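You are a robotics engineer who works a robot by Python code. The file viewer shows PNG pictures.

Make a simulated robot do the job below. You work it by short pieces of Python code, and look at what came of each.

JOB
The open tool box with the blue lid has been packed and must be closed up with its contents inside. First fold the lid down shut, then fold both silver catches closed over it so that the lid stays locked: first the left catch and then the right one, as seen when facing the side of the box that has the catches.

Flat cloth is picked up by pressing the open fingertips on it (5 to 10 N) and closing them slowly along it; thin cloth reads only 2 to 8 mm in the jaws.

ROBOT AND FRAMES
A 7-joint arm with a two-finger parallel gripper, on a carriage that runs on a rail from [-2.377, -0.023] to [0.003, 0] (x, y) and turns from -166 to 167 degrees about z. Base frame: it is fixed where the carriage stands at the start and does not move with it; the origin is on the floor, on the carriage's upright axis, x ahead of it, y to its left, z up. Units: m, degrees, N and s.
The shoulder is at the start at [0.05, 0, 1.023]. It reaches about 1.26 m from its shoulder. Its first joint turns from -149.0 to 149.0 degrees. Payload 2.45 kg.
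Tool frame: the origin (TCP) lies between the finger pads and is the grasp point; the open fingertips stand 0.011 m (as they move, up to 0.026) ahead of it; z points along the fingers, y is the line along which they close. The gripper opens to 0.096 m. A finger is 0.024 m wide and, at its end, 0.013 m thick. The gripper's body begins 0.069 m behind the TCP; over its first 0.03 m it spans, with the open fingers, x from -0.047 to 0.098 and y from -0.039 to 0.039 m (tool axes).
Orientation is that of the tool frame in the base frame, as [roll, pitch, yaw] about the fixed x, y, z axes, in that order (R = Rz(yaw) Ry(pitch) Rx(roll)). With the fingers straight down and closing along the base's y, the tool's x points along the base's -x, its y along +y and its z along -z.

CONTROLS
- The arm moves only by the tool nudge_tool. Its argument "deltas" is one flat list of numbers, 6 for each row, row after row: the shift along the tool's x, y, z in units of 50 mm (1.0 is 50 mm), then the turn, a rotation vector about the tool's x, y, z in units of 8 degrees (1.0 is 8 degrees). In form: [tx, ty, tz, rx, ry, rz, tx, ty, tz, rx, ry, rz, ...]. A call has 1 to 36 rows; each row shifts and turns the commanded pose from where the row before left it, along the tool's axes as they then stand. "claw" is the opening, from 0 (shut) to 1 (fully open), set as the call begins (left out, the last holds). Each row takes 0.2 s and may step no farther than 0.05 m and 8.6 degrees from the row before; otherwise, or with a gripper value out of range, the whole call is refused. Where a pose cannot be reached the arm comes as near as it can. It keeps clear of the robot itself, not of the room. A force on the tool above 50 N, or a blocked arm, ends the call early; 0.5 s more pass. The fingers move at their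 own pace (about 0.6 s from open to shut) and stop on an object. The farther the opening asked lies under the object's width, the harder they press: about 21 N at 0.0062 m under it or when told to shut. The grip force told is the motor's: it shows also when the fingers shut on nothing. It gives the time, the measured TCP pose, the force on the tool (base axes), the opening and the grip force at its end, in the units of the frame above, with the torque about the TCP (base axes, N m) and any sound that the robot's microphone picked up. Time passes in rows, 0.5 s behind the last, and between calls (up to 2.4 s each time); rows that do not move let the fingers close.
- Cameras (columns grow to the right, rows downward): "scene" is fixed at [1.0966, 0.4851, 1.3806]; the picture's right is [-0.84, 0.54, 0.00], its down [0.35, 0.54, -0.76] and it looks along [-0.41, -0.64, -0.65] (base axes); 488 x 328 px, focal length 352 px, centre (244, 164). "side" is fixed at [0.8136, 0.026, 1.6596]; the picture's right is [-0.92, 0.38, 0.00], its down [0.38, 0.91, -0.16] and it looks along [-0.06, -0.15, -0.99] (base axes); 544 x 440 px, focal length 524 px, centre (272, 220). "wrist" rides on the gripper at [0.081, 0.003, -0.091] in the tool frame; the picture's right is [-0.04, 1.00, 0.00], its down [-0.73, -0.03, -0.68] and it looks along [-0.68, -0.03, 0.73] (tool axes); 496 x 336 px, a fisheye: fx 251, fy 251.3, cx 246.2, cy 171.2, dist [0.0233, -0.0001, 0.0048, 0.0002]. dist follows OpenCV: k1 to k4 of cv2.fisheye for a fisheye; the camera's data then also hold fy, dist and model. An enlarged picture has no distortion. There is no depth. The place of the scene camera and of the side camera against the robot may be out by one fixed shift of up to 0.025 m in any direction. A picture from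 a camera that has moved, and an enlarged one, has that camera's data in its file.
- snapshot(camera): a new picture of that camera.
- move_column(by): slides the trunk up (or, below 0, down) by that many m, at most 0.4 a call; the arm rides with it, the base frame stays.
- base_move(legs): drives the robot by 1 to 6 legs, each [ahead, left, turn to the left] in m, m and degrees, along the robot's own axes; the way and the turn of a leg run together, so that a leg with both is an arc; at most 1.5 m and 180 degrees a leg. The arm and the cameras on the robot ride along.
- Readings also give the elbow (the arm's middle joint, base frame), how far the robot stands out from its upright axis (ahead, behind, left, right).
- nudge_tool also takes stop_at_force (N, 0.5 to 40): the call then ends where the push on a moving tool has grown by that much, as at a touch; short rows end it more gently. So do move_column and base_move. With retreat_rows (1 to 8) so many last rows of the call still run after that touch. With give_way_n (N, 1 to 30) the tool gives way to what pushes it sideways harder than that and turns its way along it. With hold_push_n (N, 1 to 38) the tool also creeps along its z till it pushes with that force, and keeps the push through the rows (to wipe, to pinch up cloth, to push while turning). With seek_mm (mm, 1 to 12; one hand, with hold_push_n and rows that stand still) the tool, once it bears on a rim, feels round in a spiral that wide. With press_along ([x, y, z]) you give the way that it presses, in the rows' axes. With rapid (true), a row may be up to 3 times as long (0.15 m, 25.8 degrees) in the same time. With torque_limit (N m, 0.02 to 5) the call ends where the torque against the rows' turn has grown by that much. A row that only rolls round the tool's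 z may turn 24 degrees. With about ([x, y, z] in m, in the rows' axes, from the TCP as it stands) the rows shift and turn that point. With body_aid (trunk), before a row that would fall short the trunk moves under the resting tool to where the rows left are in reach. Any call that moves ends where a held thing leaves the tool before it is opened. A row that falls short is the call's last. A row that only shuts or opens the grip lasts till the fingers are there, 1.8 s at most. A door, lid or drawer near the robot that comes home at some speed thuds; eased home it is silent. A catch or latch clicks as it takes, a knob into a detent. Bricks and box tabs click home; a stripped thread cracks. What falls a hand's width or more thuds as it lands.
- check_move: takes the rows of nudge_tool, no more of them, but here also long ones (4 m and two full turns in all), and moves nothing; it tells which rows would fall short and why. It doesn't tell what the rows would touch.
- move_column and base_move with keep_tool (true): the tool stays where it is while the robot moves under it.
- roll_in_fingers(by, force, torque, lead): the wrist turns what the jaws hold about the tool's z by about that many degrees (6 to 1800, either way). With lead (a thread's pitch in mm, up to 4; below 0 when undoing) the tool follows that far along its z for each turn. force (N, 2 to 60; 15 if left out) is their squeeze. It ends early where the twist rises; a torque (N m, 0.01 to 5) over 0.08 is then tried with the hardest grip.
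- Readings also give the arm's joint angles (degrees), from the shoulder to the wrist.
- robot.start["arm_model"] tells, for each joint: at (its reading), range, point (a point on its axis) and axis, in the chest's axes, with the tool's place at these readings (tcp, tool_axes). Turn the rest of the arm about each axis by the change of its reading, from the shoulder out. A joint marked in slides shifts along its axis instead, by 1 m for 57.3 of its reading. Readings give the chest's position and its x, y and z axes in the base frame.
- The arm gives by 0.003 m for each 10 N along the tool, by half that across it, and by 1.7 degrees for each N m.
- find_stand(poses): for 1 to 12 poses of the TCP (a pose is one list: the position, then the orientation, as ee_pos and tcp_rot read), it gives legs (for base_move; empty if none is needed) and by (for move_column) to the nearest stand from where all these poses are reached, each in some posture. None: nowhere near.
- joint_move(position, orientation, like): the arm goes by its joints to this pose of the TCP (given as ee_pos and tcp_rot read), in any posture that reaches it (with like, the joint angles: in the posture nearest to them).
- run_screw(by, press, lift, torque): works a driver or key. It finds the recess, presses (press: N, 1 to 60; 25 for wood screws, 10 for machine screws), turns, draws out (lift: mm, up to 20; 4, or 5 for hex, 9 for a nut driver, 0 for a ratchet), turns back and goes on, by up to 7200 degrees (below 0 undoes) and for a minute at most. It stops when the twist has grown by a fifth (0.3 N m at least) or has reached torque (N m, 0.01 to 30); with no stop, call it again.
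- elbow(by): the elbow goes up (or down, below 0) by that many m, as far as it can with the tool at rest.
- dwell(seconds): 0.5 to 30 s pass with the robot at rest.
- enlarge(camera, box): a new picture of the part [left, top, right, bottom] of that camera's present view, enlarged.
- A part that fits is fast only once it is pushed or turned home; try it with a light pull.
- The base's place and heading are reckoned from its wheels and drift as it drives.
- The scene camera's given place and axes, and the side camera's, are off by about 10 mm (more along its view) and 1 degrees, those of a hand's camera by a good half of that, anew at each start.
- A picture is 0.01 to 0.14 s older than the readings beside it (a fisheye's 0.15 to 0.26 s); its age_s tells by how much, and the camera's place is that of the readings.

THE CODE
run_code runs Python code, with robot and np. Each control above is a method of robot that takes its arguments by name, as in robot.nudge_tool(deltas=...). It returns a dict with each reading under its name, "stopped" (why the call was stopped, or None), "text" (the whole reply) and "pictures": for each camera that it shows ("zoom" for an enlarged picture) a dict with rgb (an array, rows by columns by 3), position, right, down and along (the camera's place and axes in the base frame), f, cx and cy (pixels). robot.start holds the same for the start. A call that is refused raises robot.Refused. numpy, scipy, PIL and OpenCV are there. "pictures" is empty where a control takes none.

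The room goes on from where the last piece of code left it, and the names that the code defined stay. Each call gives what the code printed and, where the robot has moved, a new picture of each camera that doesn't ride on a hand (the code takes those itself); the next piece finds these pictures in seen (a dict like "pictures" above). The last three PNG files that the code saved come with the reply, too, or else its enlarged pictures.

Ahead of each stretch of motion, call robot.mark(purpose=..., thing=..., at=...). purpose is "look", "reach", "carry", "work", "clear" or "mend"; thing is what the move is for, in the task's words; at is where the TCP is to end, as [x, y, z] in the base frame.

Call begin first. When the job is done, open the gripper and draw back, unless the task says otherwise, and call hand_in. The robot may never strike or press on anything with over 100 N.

Request:
begin()

```text
The code runs in /workdir/runs/start0.
time_s: 0.0
ee_pos: [0.7241, 0.2319, 1.0326]
tcp_rot: [-180.0, 0.0, -180.0]
wrist_force: [0.3, -0.5, -0.2]
moment: [0.0, 0.02, 0.0]
opening: 0.0962
gripper_force: 0.0
joint angles: [-19.0, 107.6, 8.0, 8.5, 0.0, -107.6, 19.0]
elbow: [0.6351, 0.2008, 1.2216]
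trunk travel left (down, up): [-0.528, 0.182]
robot x, y, heading: [0.004, -0.0039, 0.1]
stands out: [0.772, 2.588, 0.302, 0.219]
chest position: [-0.0006, -0.0008, 1.0224]
chest axes: [[1.0, 0.0, 0.0], [0.0, 1.0, 0.0], [0.0, 0.0, 1.0]]
at 0 s; pictures: scene, side
```

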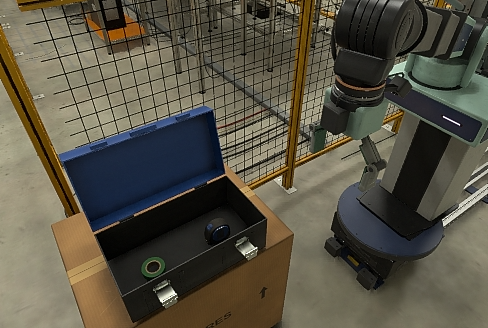

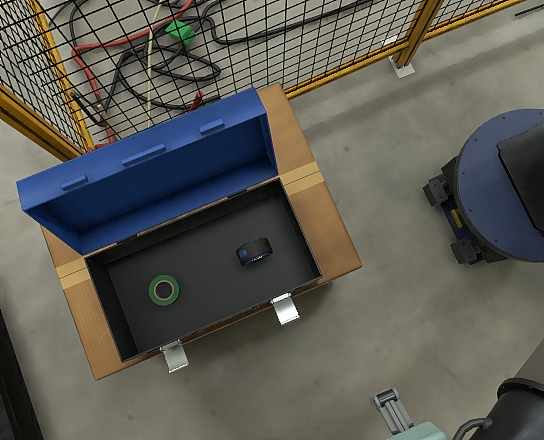

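```python
import numpy as np
from PIL import Image
print(robot.start.keys())
print(robot.start['arm_model'])
for k,v in robot.start['pictures'].items():
    print(k,{a:b for a,b in v.items() if a!='rgb'})
w=robot.snapshot(camera='wrist')
print({a:b for a,b in w['pictures']['wrist'].items() if a!='rgb'})
Image.fromarray(w['pictures']['wrist']['rgb']).resize((992,672),Image.LANCZOS).save('w.png')
z=robot.enlarge(camera='side',box=[0,70,380,400])
print({a:b for a,b in z['pictures']['zoom'].items() if a!='rgb'}, z['pictures']['zoom']['rgb'].shape)
Image.fromarray(z['pictures']['zoom']['rgb']).save('z1.png')
z2=robot.enlarge(camera='scene',box=[40,90,310,328])
Image.fromarray(z2['pictures']['zoom']['rgb']).save('z2.png')
```

```text
dict_keys(['stopped', 'text', 'time_s', 'ee_pos', 'tcp_rot', 'wrist_force', 'moment', 'opening', 'gripper_force', 'joint angles', 'elbow', 'trunk travel left (down, up)', 'robot x, y, heading', 'stands out', 'chest position', 'chest axes', 'pictures', 'arm_model'])
{'at': [-18.99, 107.63, 8.04, 8.5, -0.01, -107.63, 18.99], 'range': [[-147.0, 147.0], [38.0, 138.0], [0.0, 17.0], [0.0, 17.0], [-164.0, 164.0], [-115.0, 115.0], [-172.0, 172.0]], 'point': [[0.05, 0.0, -0.13], [0.05, 0.0, 0.0], [0.4829, 0.149, 0.1455], [0.6346, 0.2012, 0.1965], [0.6346, 0.2012, 0.1965], [0.7247, 0.2322, 0.2268], [0.7247, 0.2322, 0.1618]], 'axis': [[0.0, 0.0, -1.0], [0.3254, -0.9456, 0.0], [0.9012, 0.3101, 0.3029], [0.9012, 0.3101, 0.3029], [0.9012, 0.3101, 0.3029], [0.3254, -0.9456, 0.0001], [0.0001, -0.0001, -1.0]], 'slides': [False, False, True, True, False, False, False], 'tcp': [0.7247, 0.2322, 0.0102], 'tool_axes': [[-1.0, 0.0, -0.0001], [0.0, 1.0, -0.0001], [0.0001, -0.0001, -1.0]]}
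scene {'position': array([1.0966, 0.4851, 1.3806]), 'right': array([-0.8407,  0.5415,  0.    ]), 'down': array([ 0.3503,  0.5437, -0.7627]), 'along': array([-0.413 , -0.6412, -0.6468]), 'f': 351.5, 'cx': 244.0, 'cy': 164.0, 'age_s': 0.061}
wrist {'position': array([0.6435, 0.2359, 1.1239]), 'right': array([4.090e-02, 9.992e-01, 5.000e-04]), 'down': array([ 0.7336, -0.0303,  0.6789]), 'along': array([ 0.6784, -0.0273, -0.7342]), 'f': 251.0, 'cx': 246.2, 'cy': 171.2, 'fy': 251.3, 'dist': array([ 0.0233, -0.0001,  0.0048,  0.0002]), 'model': 'fisheye', 'age_s': 0.231}
side {'position': array([0.8136, 0.026 , 1.6596]), 'right': array([-0.9233,  0.3841,  0.    ]), 'down': array([ 0.3791,  0.9113, -0.1605]), 'along': array([-0.0617, -0.1482, -0.987 ]), 'f': 524.3, 'cx': 272.0, 'cy': 220.0, 'age_s': 0.046}
{'position': array([0.6435, 0.2359, 1.1239]), 'right': array([4.090e-02, 9.992e-01, 5.000e-04]), 'down': array([ 0.7336, -0.0303,  0.6789]), 'along': array([ 0.6784, -0.0273, -0.7342]), 'f': 251.0, 'cx': 246.2, 'cy': 171.2, 'fy': 251.3, 'dist': array([ 0.0233, -0.0001,  0.0048,  0.0002]), 'model': 'fisheye', 'age_s': 0.231}
{'position': array([0.8136, 0.026 , 1.6596]), 'right': array([-0.9233,  0.3841,  0.    ]), 'down': array([ 0.3791,  0.9113, -0.1605]), 'along': array([-0.0617, -0.1482, -0.987 ]), 'f': 699.1, 'cx': 362.7, 'cy': 200.0, 'age_s': 0.046} (440, 544, 3)
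at 0 s; pictures: w.png, z1.png, z2.png
```

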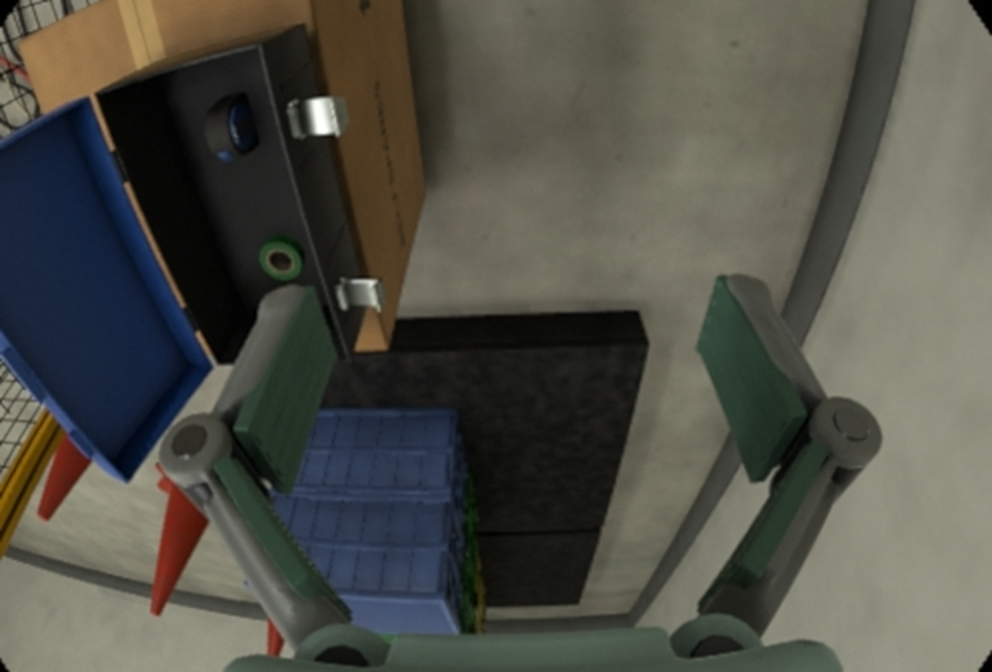

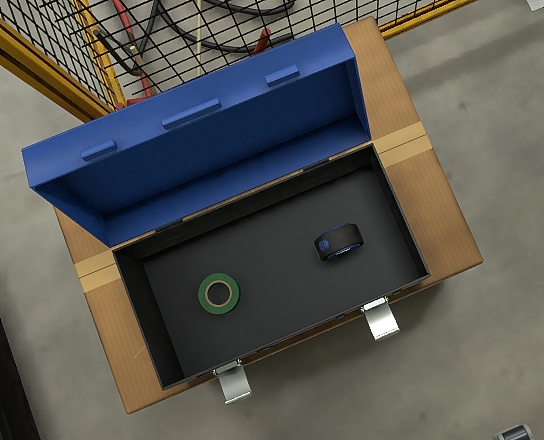

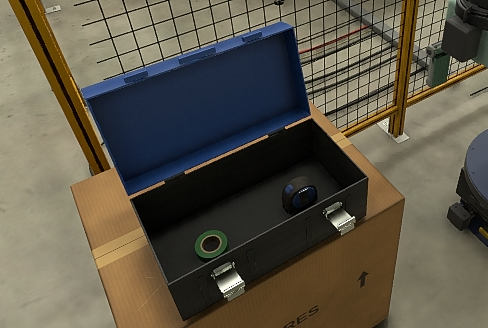

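```python
import cv2
P={}
def zoom(name,cam,box,s=2):
    z=robot.enlarge(camera=cam,box=box)['pictures']['zoom']
    z=dict(z); z['s']=s
    P[name]=z
    im=Image.fromarray(z['rgb']); im.resize((im.width*s,im.height*s),Image.LANCZOS).save(name+'.png')
    print(name,z['f'],z['cx'],z['cy'],z['rgb'].shape)
    return z
zoom('a','scene',[135,255,215,325])
zoom('b','side',[250,270,330,340])
zoom('c','wrist',[120,20,220,90])
```

```text
a 1646.9 567.3 -426.4 (328, 488, 3)
b 3295.9 158.9 -314.3 (440, 544, 3)
c 959.5 599.7 767.6 (496, 496, 3)
at 0 s; pictures: a.png, b.png, c.png
```

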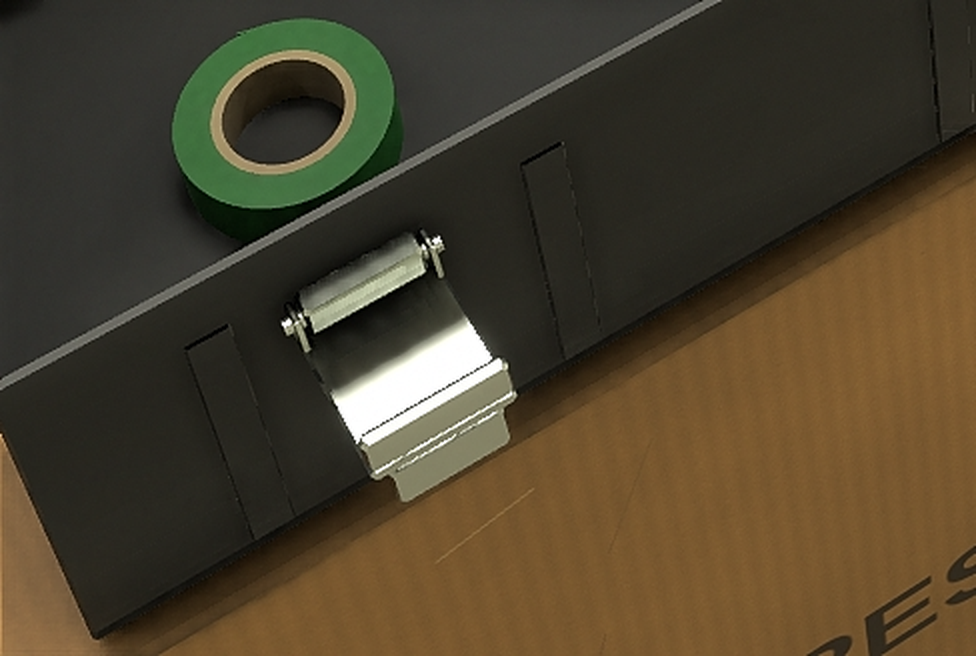

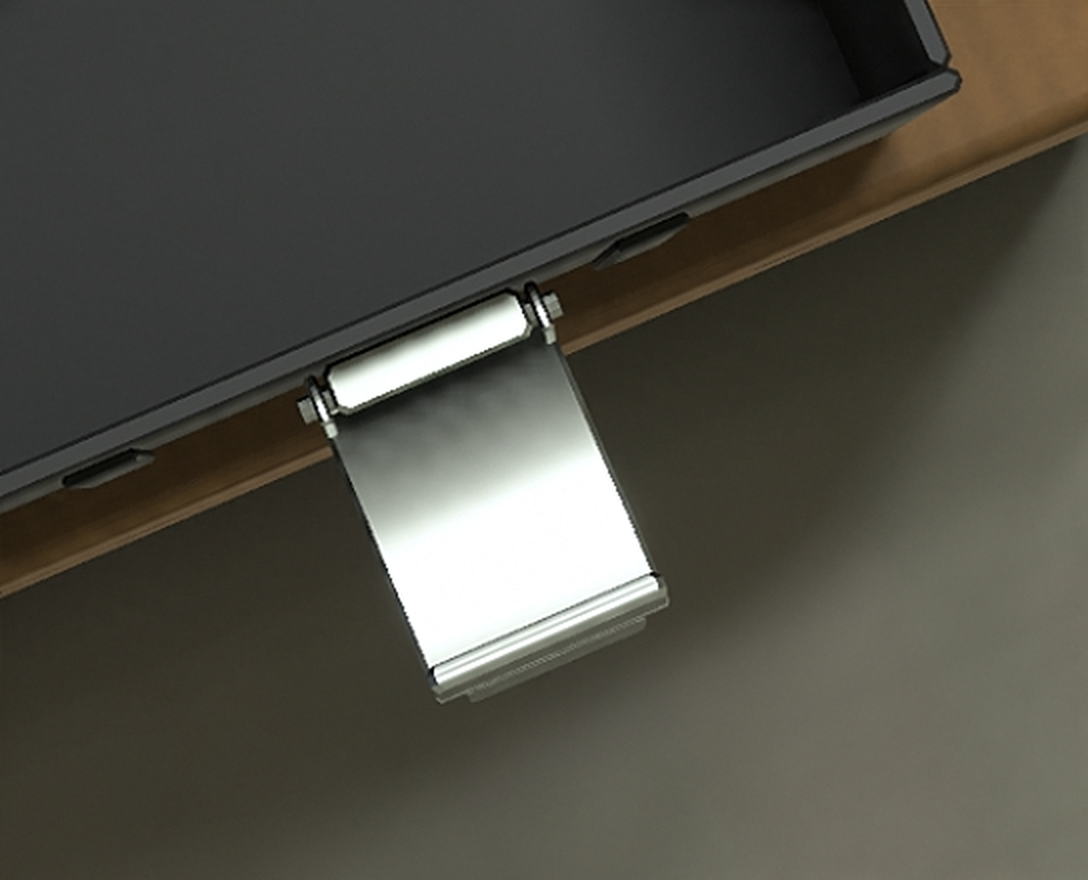

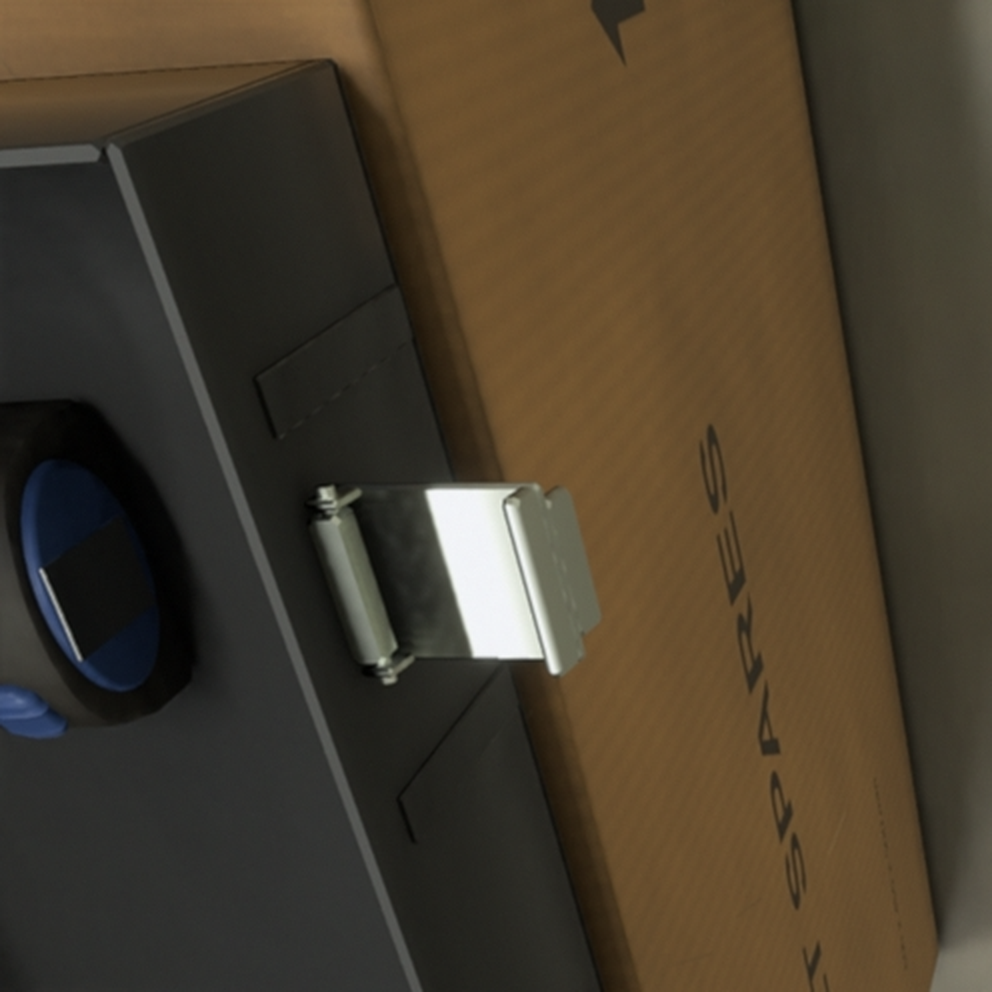

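```python
print({a:b for a,b in P['c'].items() if a!='rgb'})
zoom('d','scene',[50,95,290,328],3)
zoom('e','side',[10,80,340,380],2)
zoom('f','wrist',[0,0,220,250],2)
```

```text
{'position': array([0.6435, 0.2359, 1.1239]), 'right': array([4.090e-02, 9.992e-01, 5.000e-04]), 'down': array([ 0.7336, -0.0303,  0.6789]), 'along': array([ 0.6784, -0.0273, -0.7342]), 'f': 959.5, 'cx': 599.7, 'cy': 767.6, 'age_s': 0.231, 's': 2}
d 494.8 343.5 97.1 (328, 488, 3)
e 769.0 398.9 205.3 (440, 544, 3)
f 189.3 405.7 405.7 (496, 496, 3)
at 0 s; pictures: d.png, e.png, f.png
```

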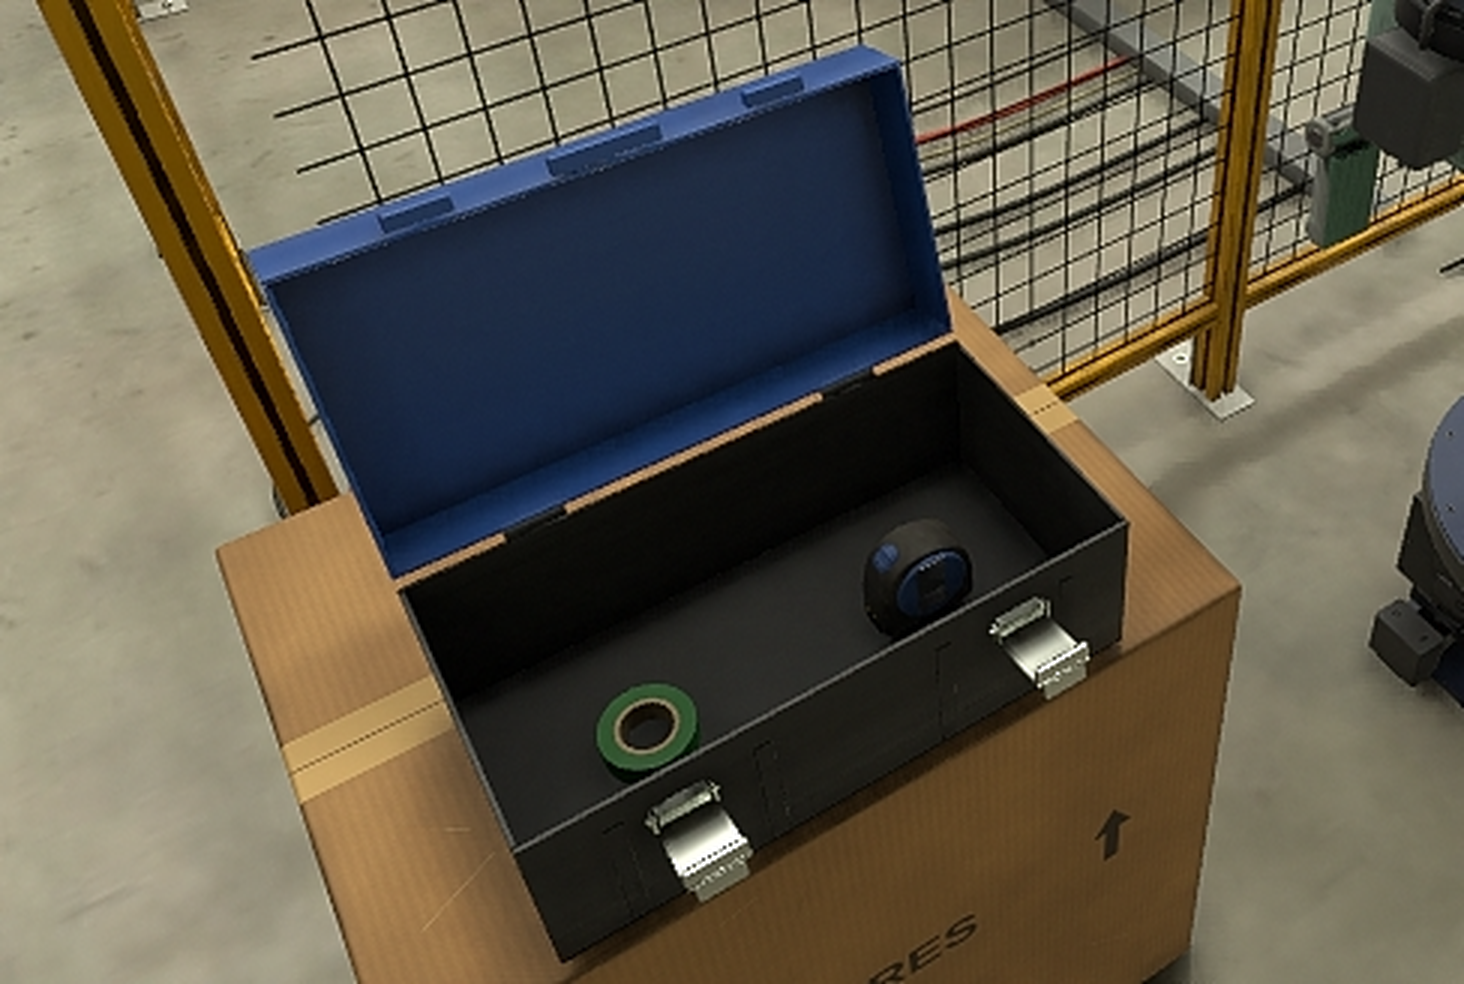

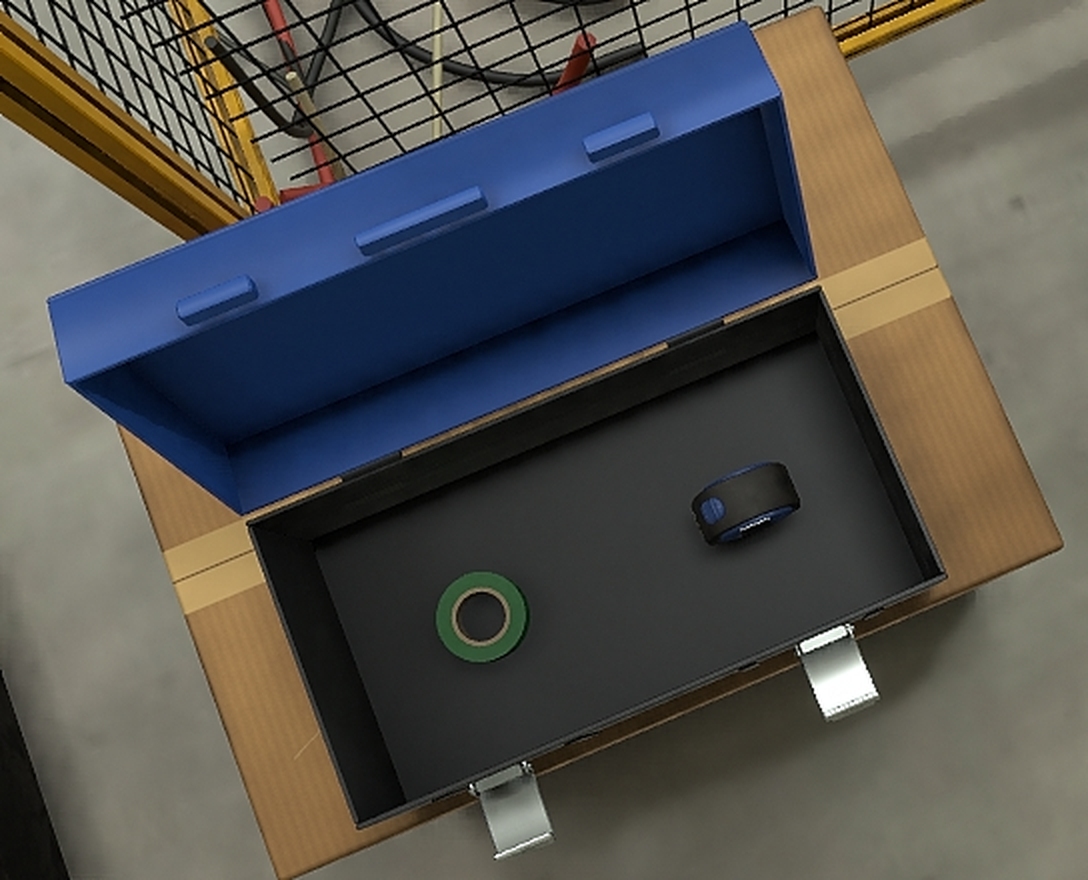

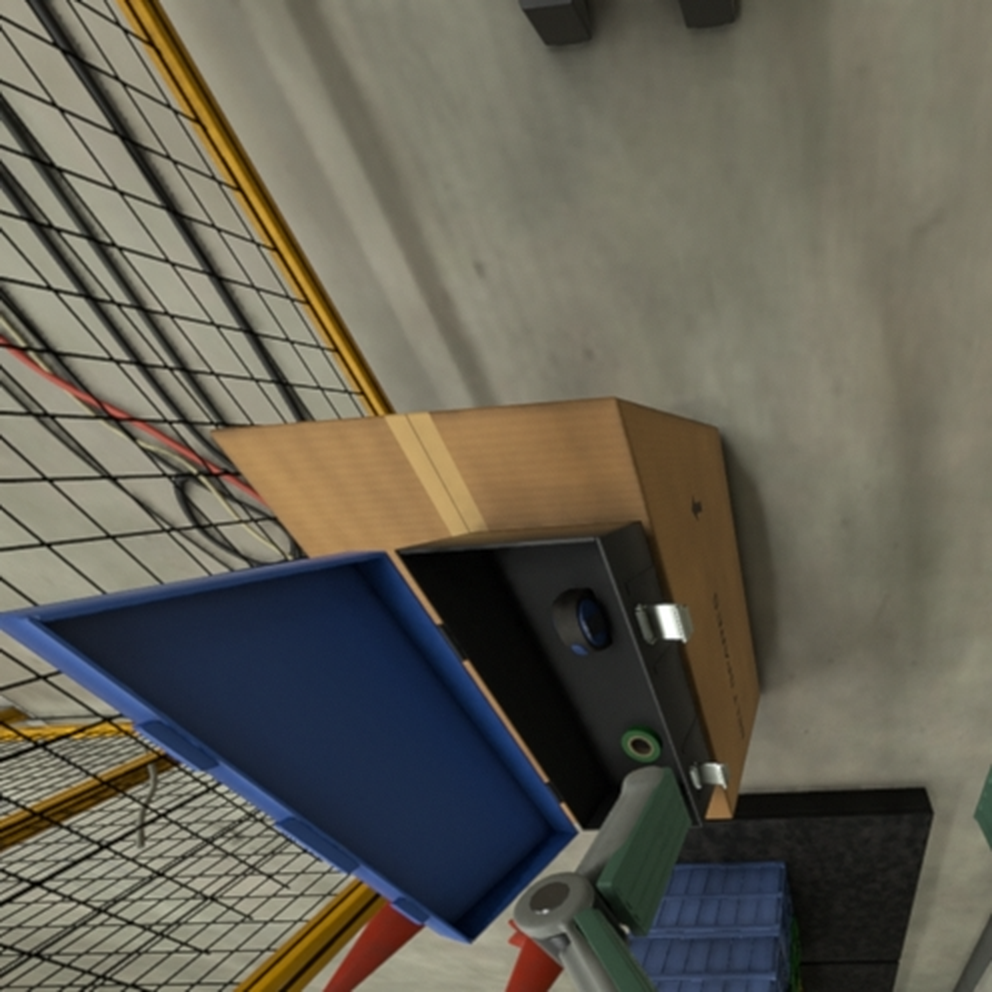

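```python
from scipy.optimize import least_squares
from scipy.spatial.transform import Rotation as Rot
camof={'a':'scene','d':'scene','b':'side','e':'side','c':'wrist','f':'wrist'}
obs={
'FR':{'d':(1127,522),'e':(947,576),'f':(598,538),'b':(963,83),'c':(112,140)},
'FL':{'d':(513,851),'e':(357,828)},
'BR':{'d':(957,340),'e':(820,287),'f':(397,550)},
'BL':{'d':(398,592),'e':(247,522),'f':(584,829)},
'LidR':{'d':(897,62),'e':(780,93),'f':(20,616)},
'LidL':{'d':(262,283),'e':(66,383),'f':(470,941)},
'LidRo':{'d':(862,44),'e':(745,21)},
'LidLo':{'d':(248,254),'e':(48,299)},
'LidBR':{'d':(951,329),'e':(817,276),'f':(386,552)},
'LidBL':{'d':(392,579),'e':(243,515),'f':(579,829)},
'CFR':{'d':(1240,587),'e':(1063,546),'f':(615,398)},
'CBR':{'e':(820,6),'f':(212,431)},
'CFL':{'e':(281,880),'f':(733,818)},
'tape':{'d':(647,724),'e':(481,616),'f':(640,744),'a':(283,112)},
'botFR':{'d':(1120,641),'f':(640,522),'c':(332,60)},
'Cbot':{'d':(1188,948),'f':(719,428)},
'pinRR':{'b':(560,303),'c':(325,488),'d':(1048,602)},
'pinRL':{'b':(299,411),'c':(391,682),'d':(992,630)},
'pinLR':{'a':(441,242),'e':(532,767)},
'pinLL':{'a':(284,326),'e':(470,791)},
}
def camax(p,corr):
    Rm=np.array([p['right'],p['down'],p['along']]).T
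    return np.array(p['position'])+corr[:3], Rot.from_rotvec(corr[3:]).as_matrix()@Rm
def proj(name,X,corr=None):
    p=P[name]
    if corr is None: corr=C[camof[name]]
    o,Rm=camax(p,corr); q=Rm.T@(np.array(X)-o)
    return np.array([p['f']*q[0]/q[2]+p['cx'],p['f']*q[1]/q[2]+p['cy']])*p['s']
def ray(name,uv,corr=None):
    p=P[name]
    if corr is None: corr=C[camof[name]]
    o,Rm=camax(p,corr); d=Rm@np.array([(uv[0]/p['s']-p['cx'])/p['f'],(uv[1]/p['s']-p['cy'])/p['f'],1]); return o,d/np.linalg.norm(d)
def tri(ob):
    A=np.zeros((3,3));b=np.zeros(3);rs=[ray(n,uv) for n,uv in ob.items()]
    for o,d in rs:
        M=np.eye(3)-np.outer(d,d);A+=M;b+=M@o
    X=np.linalg.solve(A,b)
    return X,[round(1000*np.linalg.norm(np.cross(X-o,d)),1) for o,d in rs]
C={k:np.zeros(6) for k in ['scene','side','wrist']}
np.set_printoptions(precision=4,suppress=True)
X0={k:tri(v)[0] for k,v in obs.items()}
for k,v in obs.items(): print(k,*tri(v))
names=list(obs)
def res(x):
    cs={k:x[6*i:6*i+6] for i,k in enumerate(['scene','side','wrist'])}
    sh=x[18:21]
    r=[sh/0.015,(cs['scene'][:3]-sh)/0.008,(cs['side'][:3]-sh)/0.008,cs['wrist'][:3]/0.004,cs['scene'][3:]/0.012,cs['side'][3:]/0.012,cs['wrist'][3:]/0.007]
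    Xs={k:x[21+3*i:24+3*i] for i,k in enumerate(names)}
    for k in names:
        for n,uv in obs[k].items(): r.append((proj(n,Xs[k],cs[camof[n]])-uv)/2.5)
    r.append([(Xs[k][2]-Xs['FR'][2])/0.001 for k in ['FL','BR','BL']])
    r.append([(Xs[k][2]-Xs['CFR'][2])/0.002 for k in ['CFL','CBR','botFR']])
    r.append([(Xs['LidR'][2]-Xs['LidL'][2])/0.001, Xs['Cbot'][2]/0.005])
    return np.concatenate(r)
sol=least_squares(res,np.concatenate([np.zeros(21)]+[X0[k] for k in names]),loss='soft_l1')
x=sol.x
C={k:x[6*i:6*i+6] for i,k in enumerate(['scene','side','wrist'])}
print(C,sol.cost)
Xs={k:x[21+3*i:24+3*i] for i,k in enumerate(names)}
for k,v in obs.items(): print(k,Xs[k],tri(v)[1])
```

```text
FR [0.6989 0.0101 0.6519] [np.float64(19.8), np.float64(4.8), np.float64(9.1), np.float64(4.8), np.float64(10.0)]
FL [1.1053 0.0154 0.6779] [np.float64(0.5), np.float64(0.5)]
BR [ 0.7026 -0.2039  0.6518] [np.float64(13.9), np.float64(6.6), np.float64(10.7)]
BL [ 1.1113 -0.196   0.6526] [np.float64(7.9), np.float64(1.3), np.float64(7.8)]
LidR [ 0.7045 -0.2671  0.8617] [np.float64(10.4), np.float64(7.5), np.float64(9.8)]
LidL [ 1.113  -0.2567  0.8622] [np.float64(2.3), np.float64(1.7), np.float64(2.1)]
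LidRo [ 0.7125 -0.3099  0.8572] [np.float64(6.6), np.float64(6.6)]
LidLo [ 1.1138 -0.3073  0.8511] [np.float64(1.0), np.float64(1.0)]
LidBR [ 0.7029 -0.2106  0.658 ] [np.float64(14.1), np.float64(6.8), np.float64(10.3)]
LidBL [ 1.1107 -0.2027  0.6556] [np.float64(9.8), np.float64(3.0), np.float64(8.6)]
CFR [0.5994 0.0194 0.5349] [np.float64(19.0), np.float64(5.8), np.float64(17.7)]
CBR [ 0.5964 -0.4377  0.5172] [np.float64(5.8), np.float64(5.8)]
CFL [1.221  0.0317 0.5091] [np.float64(5.5), np.float64(5.5)]
tape [ 1.0067 -0.0935  0.5574] [np.float64(9.2), np.float64(4.9), np.float64(15.4), np.float64(8.3)]
botFR [0.6945 0.0053 0.5174] [np.float64(20.5), np.float64(9.6), np.float64(11.0)]
Cbot [ 0.5966  0.0239 -0.0043] [np.float64(24.3), np.float64(24.3)]
pinRR [0.7685 0.0169 0.6308] [np.float64(4.4), np.float64(13.0), np.float64(14.8)]
pinRL [0.8114 0.0177 0.6331] [np.float64(4.0), np.float64(13.5), np.float64(14.4)]
pinLR [0.9981 0.0217 0.6527] [np.float64(2.1), np.float64(2.1)]
pinLL [1.0395 0.0209 0.6514] [np.float64(1.3), np.float64(1.3)]
{'scene': array([-0.009 ,  0.0222,  0.0224,  0.0033, -0.0021, -0.0118]), 'side': array([-0.0156,  0.0101,  0.0041, -0.0016, -0.0023,  0.0068]), 'wrist': array([ 0.0006, -0.0007, -0.001 , -0.0121, -0.006 ,  0.0002])} 13.012737760693728
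FR [0.6914 0.0217 0.6777] [np.float64(0.7), np.float64(0.2), np.float64(0.9), np.float64(1.0), np.float64(0.7)]
FL [1.0929 0.0259 0.6778] [np.float64(0.0), np.float64(0.0)]
BR [ 0.6948 -0.1841  0.6777] [np.float64(1.0), np.float64(0.5), np.float64(1.1)]
BL [ 1.0952 -0.1796  0.6774] [np.float64(0.9), np.float64(0.3), np.float64(1.1)]
LidR [ 0.6948 -0.2463  0.8811] [np.float64(0.6), np.float64(0.4), np.float64(1.0)]
LidL [ 1.0965 -0.2395  0.8809] [np.float64(0.7), np.float64(1.2), np.float64(1.0)]
LidRo [ 0.6962 -0.2949  0.8699] [np.float64(0.1), np.float64(0.1)]
LidLo [ 1.0976 -0.292   0.866 ] [np.float64(0.1), np.float64(0.1)]
LidBR [ 0.695  -0.1908  0.6832] [np.float64(0.9), np.float64(0.3), np.float64(1.1)]
LidBL [ 1.0952 -0.1858  0.6806] [np.float64(2.9), np.float64(1.9), np.float64(2.4)]
CFR [0.592  0.0303 0.5507] [np.float64(0.7), np.float64(0.8), np.float64(1.3)]
CBR [ 0.5975 -0.4176  0.5507] [np.float64(0.2), np.float64(0.2)]
CFL [1.1923 0.0382 0.5507] [np.float64(1.5), np.float64(1.5)]
tape [ 0.9941 -0.0786  0.576 ] [np.float64(1.4), np.float64(2.0), np.float64(2.0), np.float64(0.5)]
botFR [0.6916 0.0197 0.5506] [np.float64(1.0), np.float64(1.3), np.float64(0.6)]
Cbot [0.5914 0.03   0.0006] [np.float64(0.5), np.float64(0.5)]
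pinRR [0.7584 0.029  0.6511] [np.float64(0.2), np.float64(0.2), np.float64(0.1)]
pinRL [0.8011 0.0291 0.6498] [np.float64(0.8), np.float64(1.1), np.float64(0.8)]
pinLR [0.984  0.0325 0.6513] [np.float64(0.0), np.float64(0.0)]
pinLL [1.026  0.0317 0.6504] [np.float64(0.2), np.float64(0.2)]
at 0 s; pictures: none, as the robot has not moved
```

```python
zoom('g','side',[110,125,180,185]);camof['g']='side'
zoom('h','scene',[118,110,178,150]);camof['h']='scene'
zoom('i','wrist',[0,140,60,220]);camof['i']='wrist'
```

```text
g 3845.2 1203.3 696.7 (440, 544, 3)
h 2858.6 1024.8 440.5 (328, 488, 3)
i 909.7 1313.8 200.2 (496, 496, 3)
at 0 s; pictures: g.png, h.png, i.png
```

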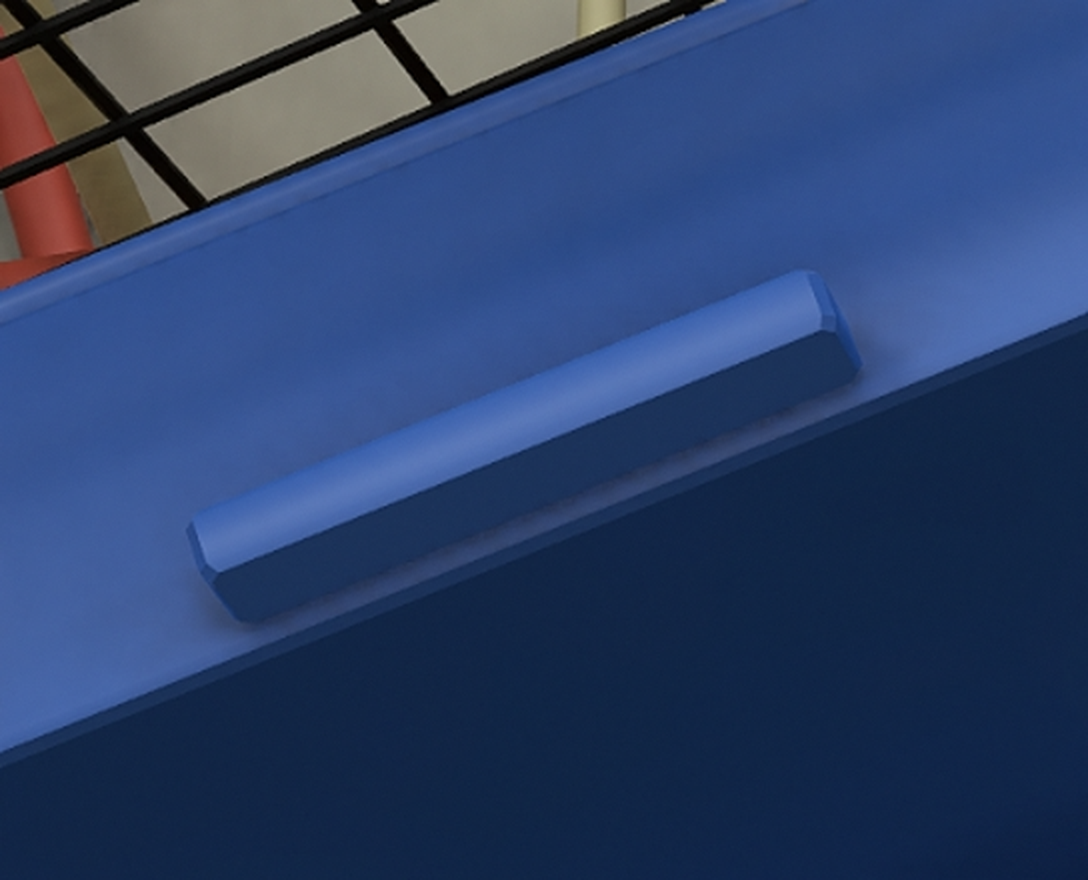

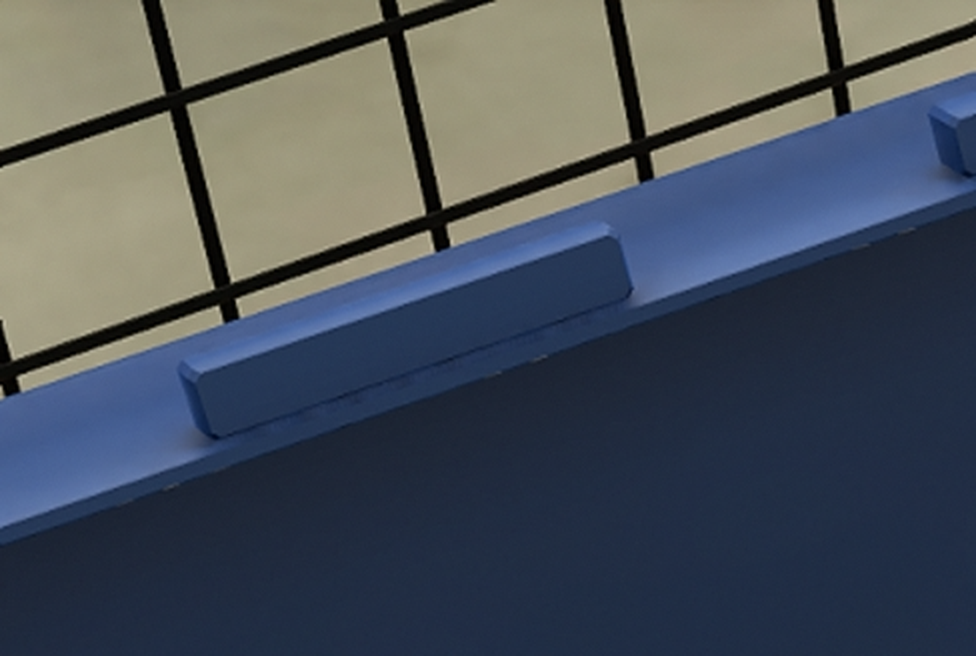

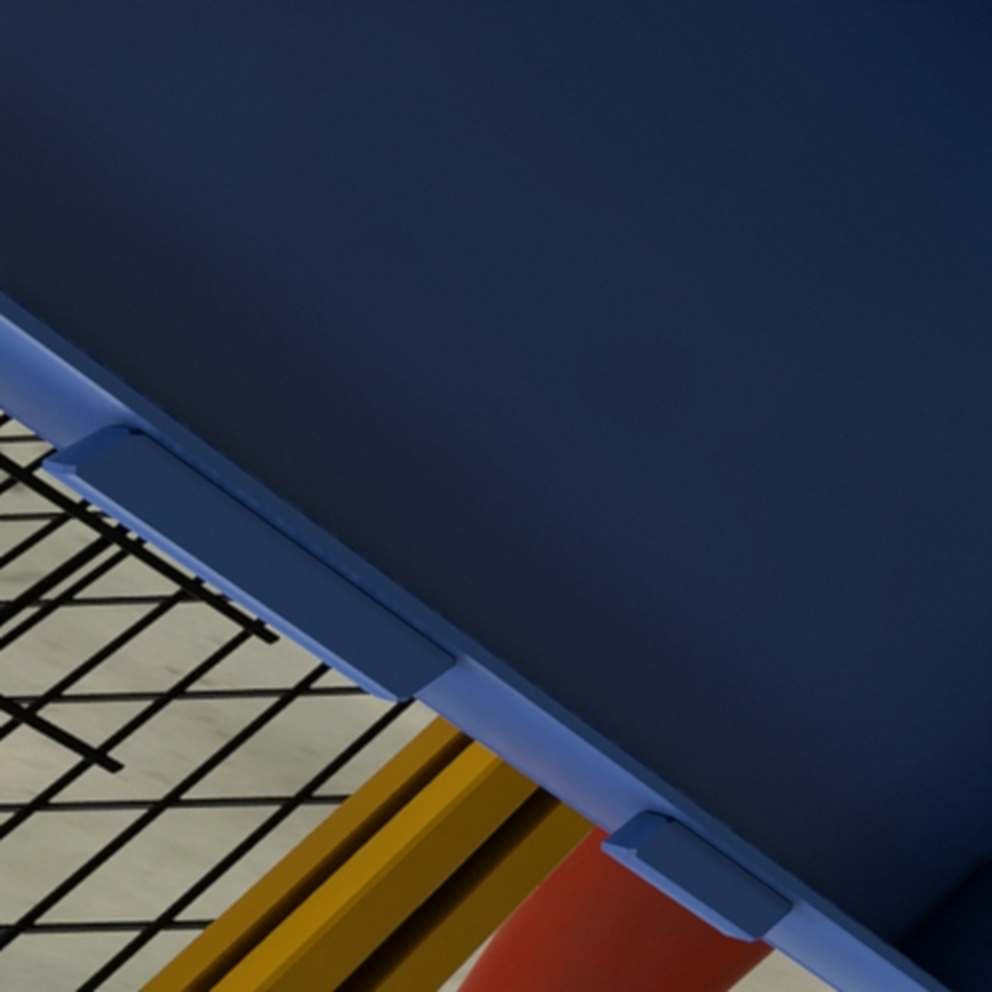

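```python
T={
'tabR_top':{'g':(822,330),'h':(613,237),'i':(76,474)},
'tabL_top':{'g':(219,574),'h':(199,374),'i':(399,699)},
'tabR_base':{'g':(855,378),'h':(630,298),'i':(137,432)},
'tabL_base':{'g':(250,624),'h':(219,437),'i':(455,660)},
'tabR_back':{'g':(808,269),'h':(605,222),'i':(43,464)},
'tabL_back':{'g':(192,520),'h':(183,361)},
'hookR_R':{'b':(659,578),'c':(510,500)},
'hookR_L':{'b':(433,675),'c':(555,672)},
'thumbR_R':{'b':(646,626),'c':(564,488)},
'thumbR_L':{'b':(473,701),'c':(601,622)},
'cornerR_R':{'b':(668,603),'c':(539,486)},
'cornerR_L':{'b':(441,703),'c':(584,655)},
}
for k,v in T.items(): Xs[k]=tri(v)[0]; print(k,*tri(v))
zoom('j','scene',[225,228,270,268]);camof['j']='scene'
zoom('k','side',[145,330,205,380]);camof['k']='side'
zoom('l','wrist',[160,125,200,165]);camof['l']='wrist'
```

```text
tabR_top [ 0.8625 -0.2462  0.8935] [np.float64(0.7), np.float64(0.7), np.float64(0.8)]
tabL_top [ 0.9296 -0.2455  0.8936] [np.float64(0.6), np.float64(0.2), np.float64(0.7)]
tabR_base [ 0.862  -0.2441  0.8831] [np.float64(0.4), np.float64(0.5), np.float64(0.4)]
tabL_base [ 0.9298 -0.2429  0.8833] [np.float64(0.5), np.float64(0.5), np.float64(0.7)]
tabR_back [ 0.8615 -0.2534  0.8918] [np.float64(0.9), np.float64(1.0), np.float64(0.8)]
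tabL_back [ 0.9299 -0.253   0.8919] [np.float64(0.3), np.float64(0.3)]
hookR_R [0.7605 0.0725 0.6585] [np.float64(0.2), np.float64(0.2)]
hookR_L [0.7972 0.0728 0.6589] [np.float64(0.0), np.float64(0.0)]
thumbR_R [0.764  0.0788 0.6382] [np.float64(0.3), np.float64(0.3)]
thumbR_L [0.7931 0.0795 0.6376] [np.float64(0.1), np.float64(0.1)]
cornerR_R [0.7603 0.0767 0.6494] [np.float64(0.1), np.float64(0.1)]
cornerR_L [0.7974 0.0772 0.6482] [np.float64(0.3), np.float64(0.3)]
j 2882.0 215.3 -524.8 (328, 488, 3)
k 4614.3 1125.6 -968.0 (440, 544, 3)
l 1850.3 753.6 449.5 (496, 496, 3)
at 0 s; pictures: j.png, k.png, l.png
```

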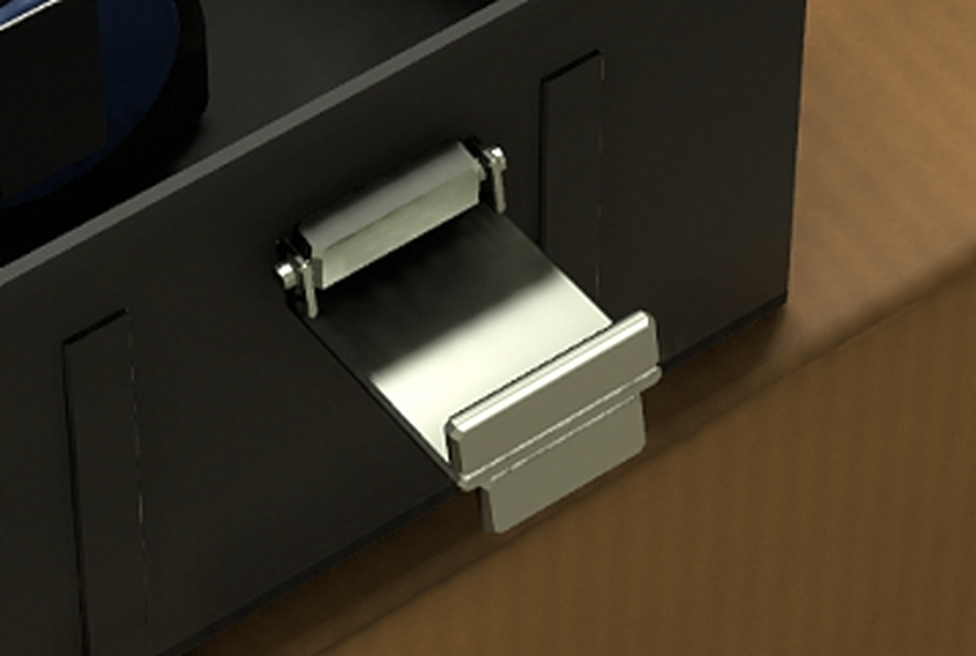

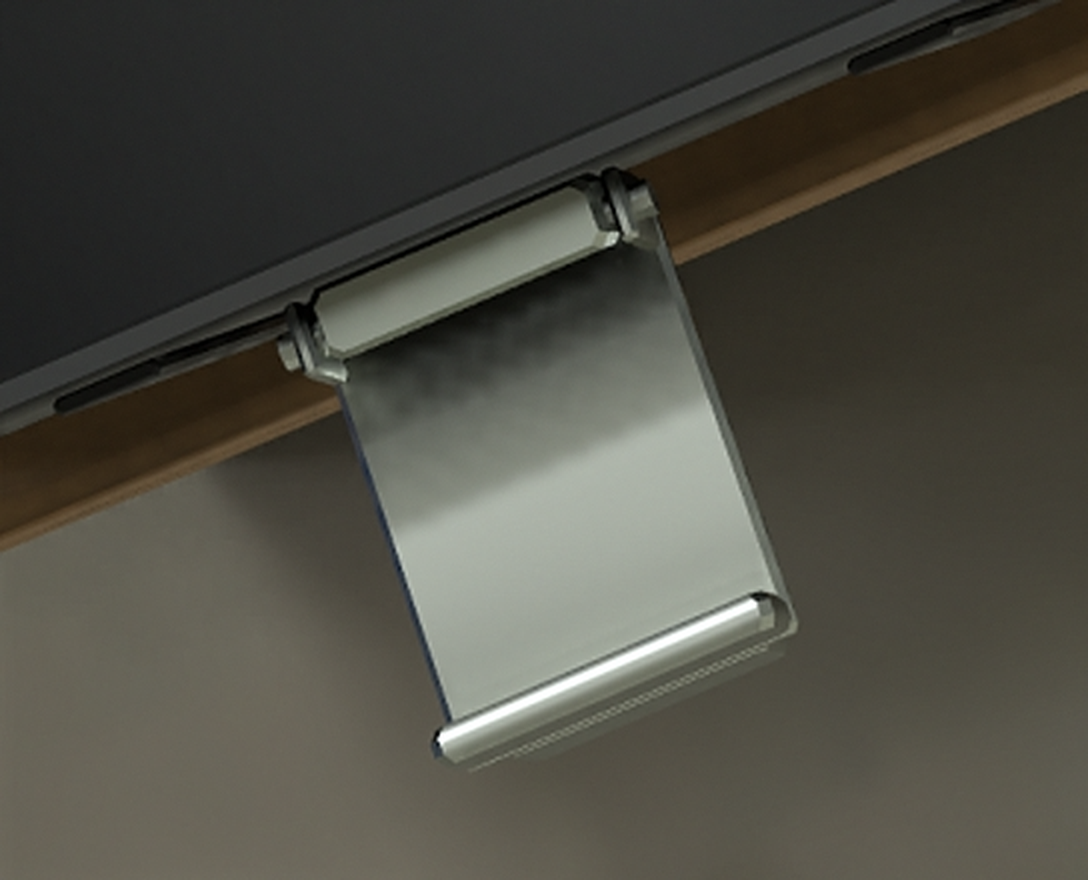

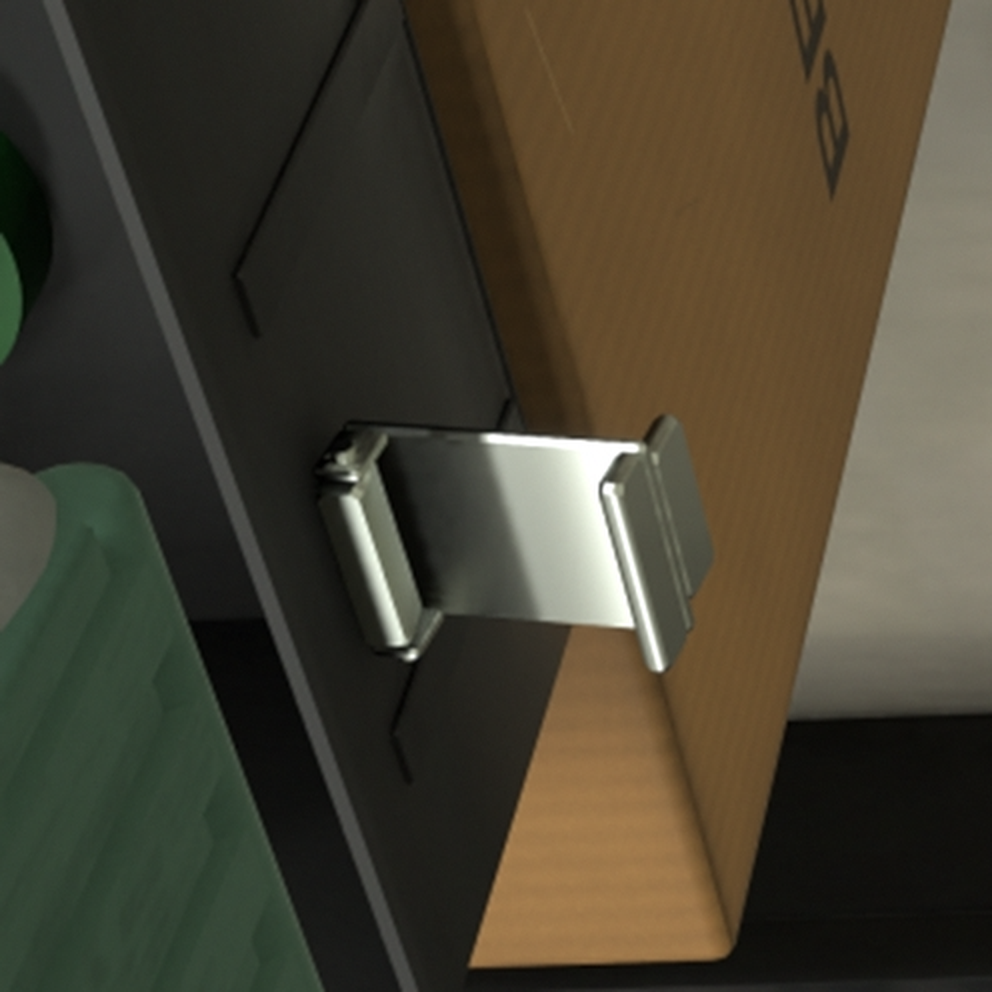

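```python
def onz(name,uv,z):
    o,d=ray(name,uv); return o+d*(z-o[2])/d[2]
def onx(name,uv,x):
    o,d=ray(name,uv); return o+d*(x-o[0])/d[0]
print('fence foot',onz('d',(1215,400),0), onz('d',(1253,402),0))
print(tri({'k':(761,607),'l':(657,664)}) if 0 else '')
for k,v in {'hookL_R':{'k':(764,607),'l':(608,486),'a':(502,364)},'hookL_L':{'k':(438,743),'l':(657,666),'a':(362,445)},
 'thumbL_R':{'k':(787,660),'l':(673,417),'a':(510,443)},'thumbL_L':{'l':(714,560),'a':(405,502)},
 'thumbR_R':{'b':(646,626),'c':(564,488),'j':(646,450)},'thumbR_L':{'b':(473,701),'c':(601,622),'j':(496,534)},
 'pinLR':{'a':(441,242),'k':(652,199),'l':(340,447)},'pinLL':{'a':(284,326),'k':(281,355)},
 'plate0_L':{'k':(655,180),'l':(350,421)}}.items():
    Xs[k]=tri(v)[0]; print(k,*tri(v))
zoom('m','side',[205,165,295,225]);camof['m']='side'
zoom('n','scene',[295,100,405,210]);camof['n']='scene'
zoom('o','side',[355,375,445,440]);camof['o']='side'
```

```text
fence foot [ 0.0999 -0.5387  0.    ] [ 0.0599 -0.5077  0.    ]

hookL_R [0.9864 0.0756 0.6585] [np.float64(0.4), np.float64(0.4), np.float64(0.1)]
hookL_L [1.0232 0.0758 0.658 ] [np.float64(0.4), np.float64(0.3), np.float64(0.2)]
thumbL_R [0.9904 0.0819 0.6352] [np.float64(1.1), np.float64(1.3), np.float64(0.2)]
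thumbL_L [1.0183 0.0823 0.6361] [np.float64(0.1), np.float64(0.1)]
thumbR_R [0.7642 0.0788 0.6357] [np.float64(0.3), np.float64(0.9), np.float64(0.6)]
thumbR_L [0.7931 0.0796 0.6369] [np.float64(0.2), np.float64(0.3), np.float64(0.4)]
pinLR [0.984  0.0316 0.6498] [np.float64(0.2), np.float64(0.6), np.float64(0.4)]
pinLL [1.0264 0.0323 0.6516] [np.float64(0.3), np.float64(0.3)]
plate0_L [0.9854 0.0302 0.6401] [np.float64(0.1), np.float64(0.1)]
m 3169.4 405.0 371.1 (440, 544, 3)
n 1048.0 -72.1 190.8 (328, 488, 3)
o 3169.4 -501.7 -889.8 (440, 544, 3)
at 0 s; pictures: m.png, n.png, o.png
```

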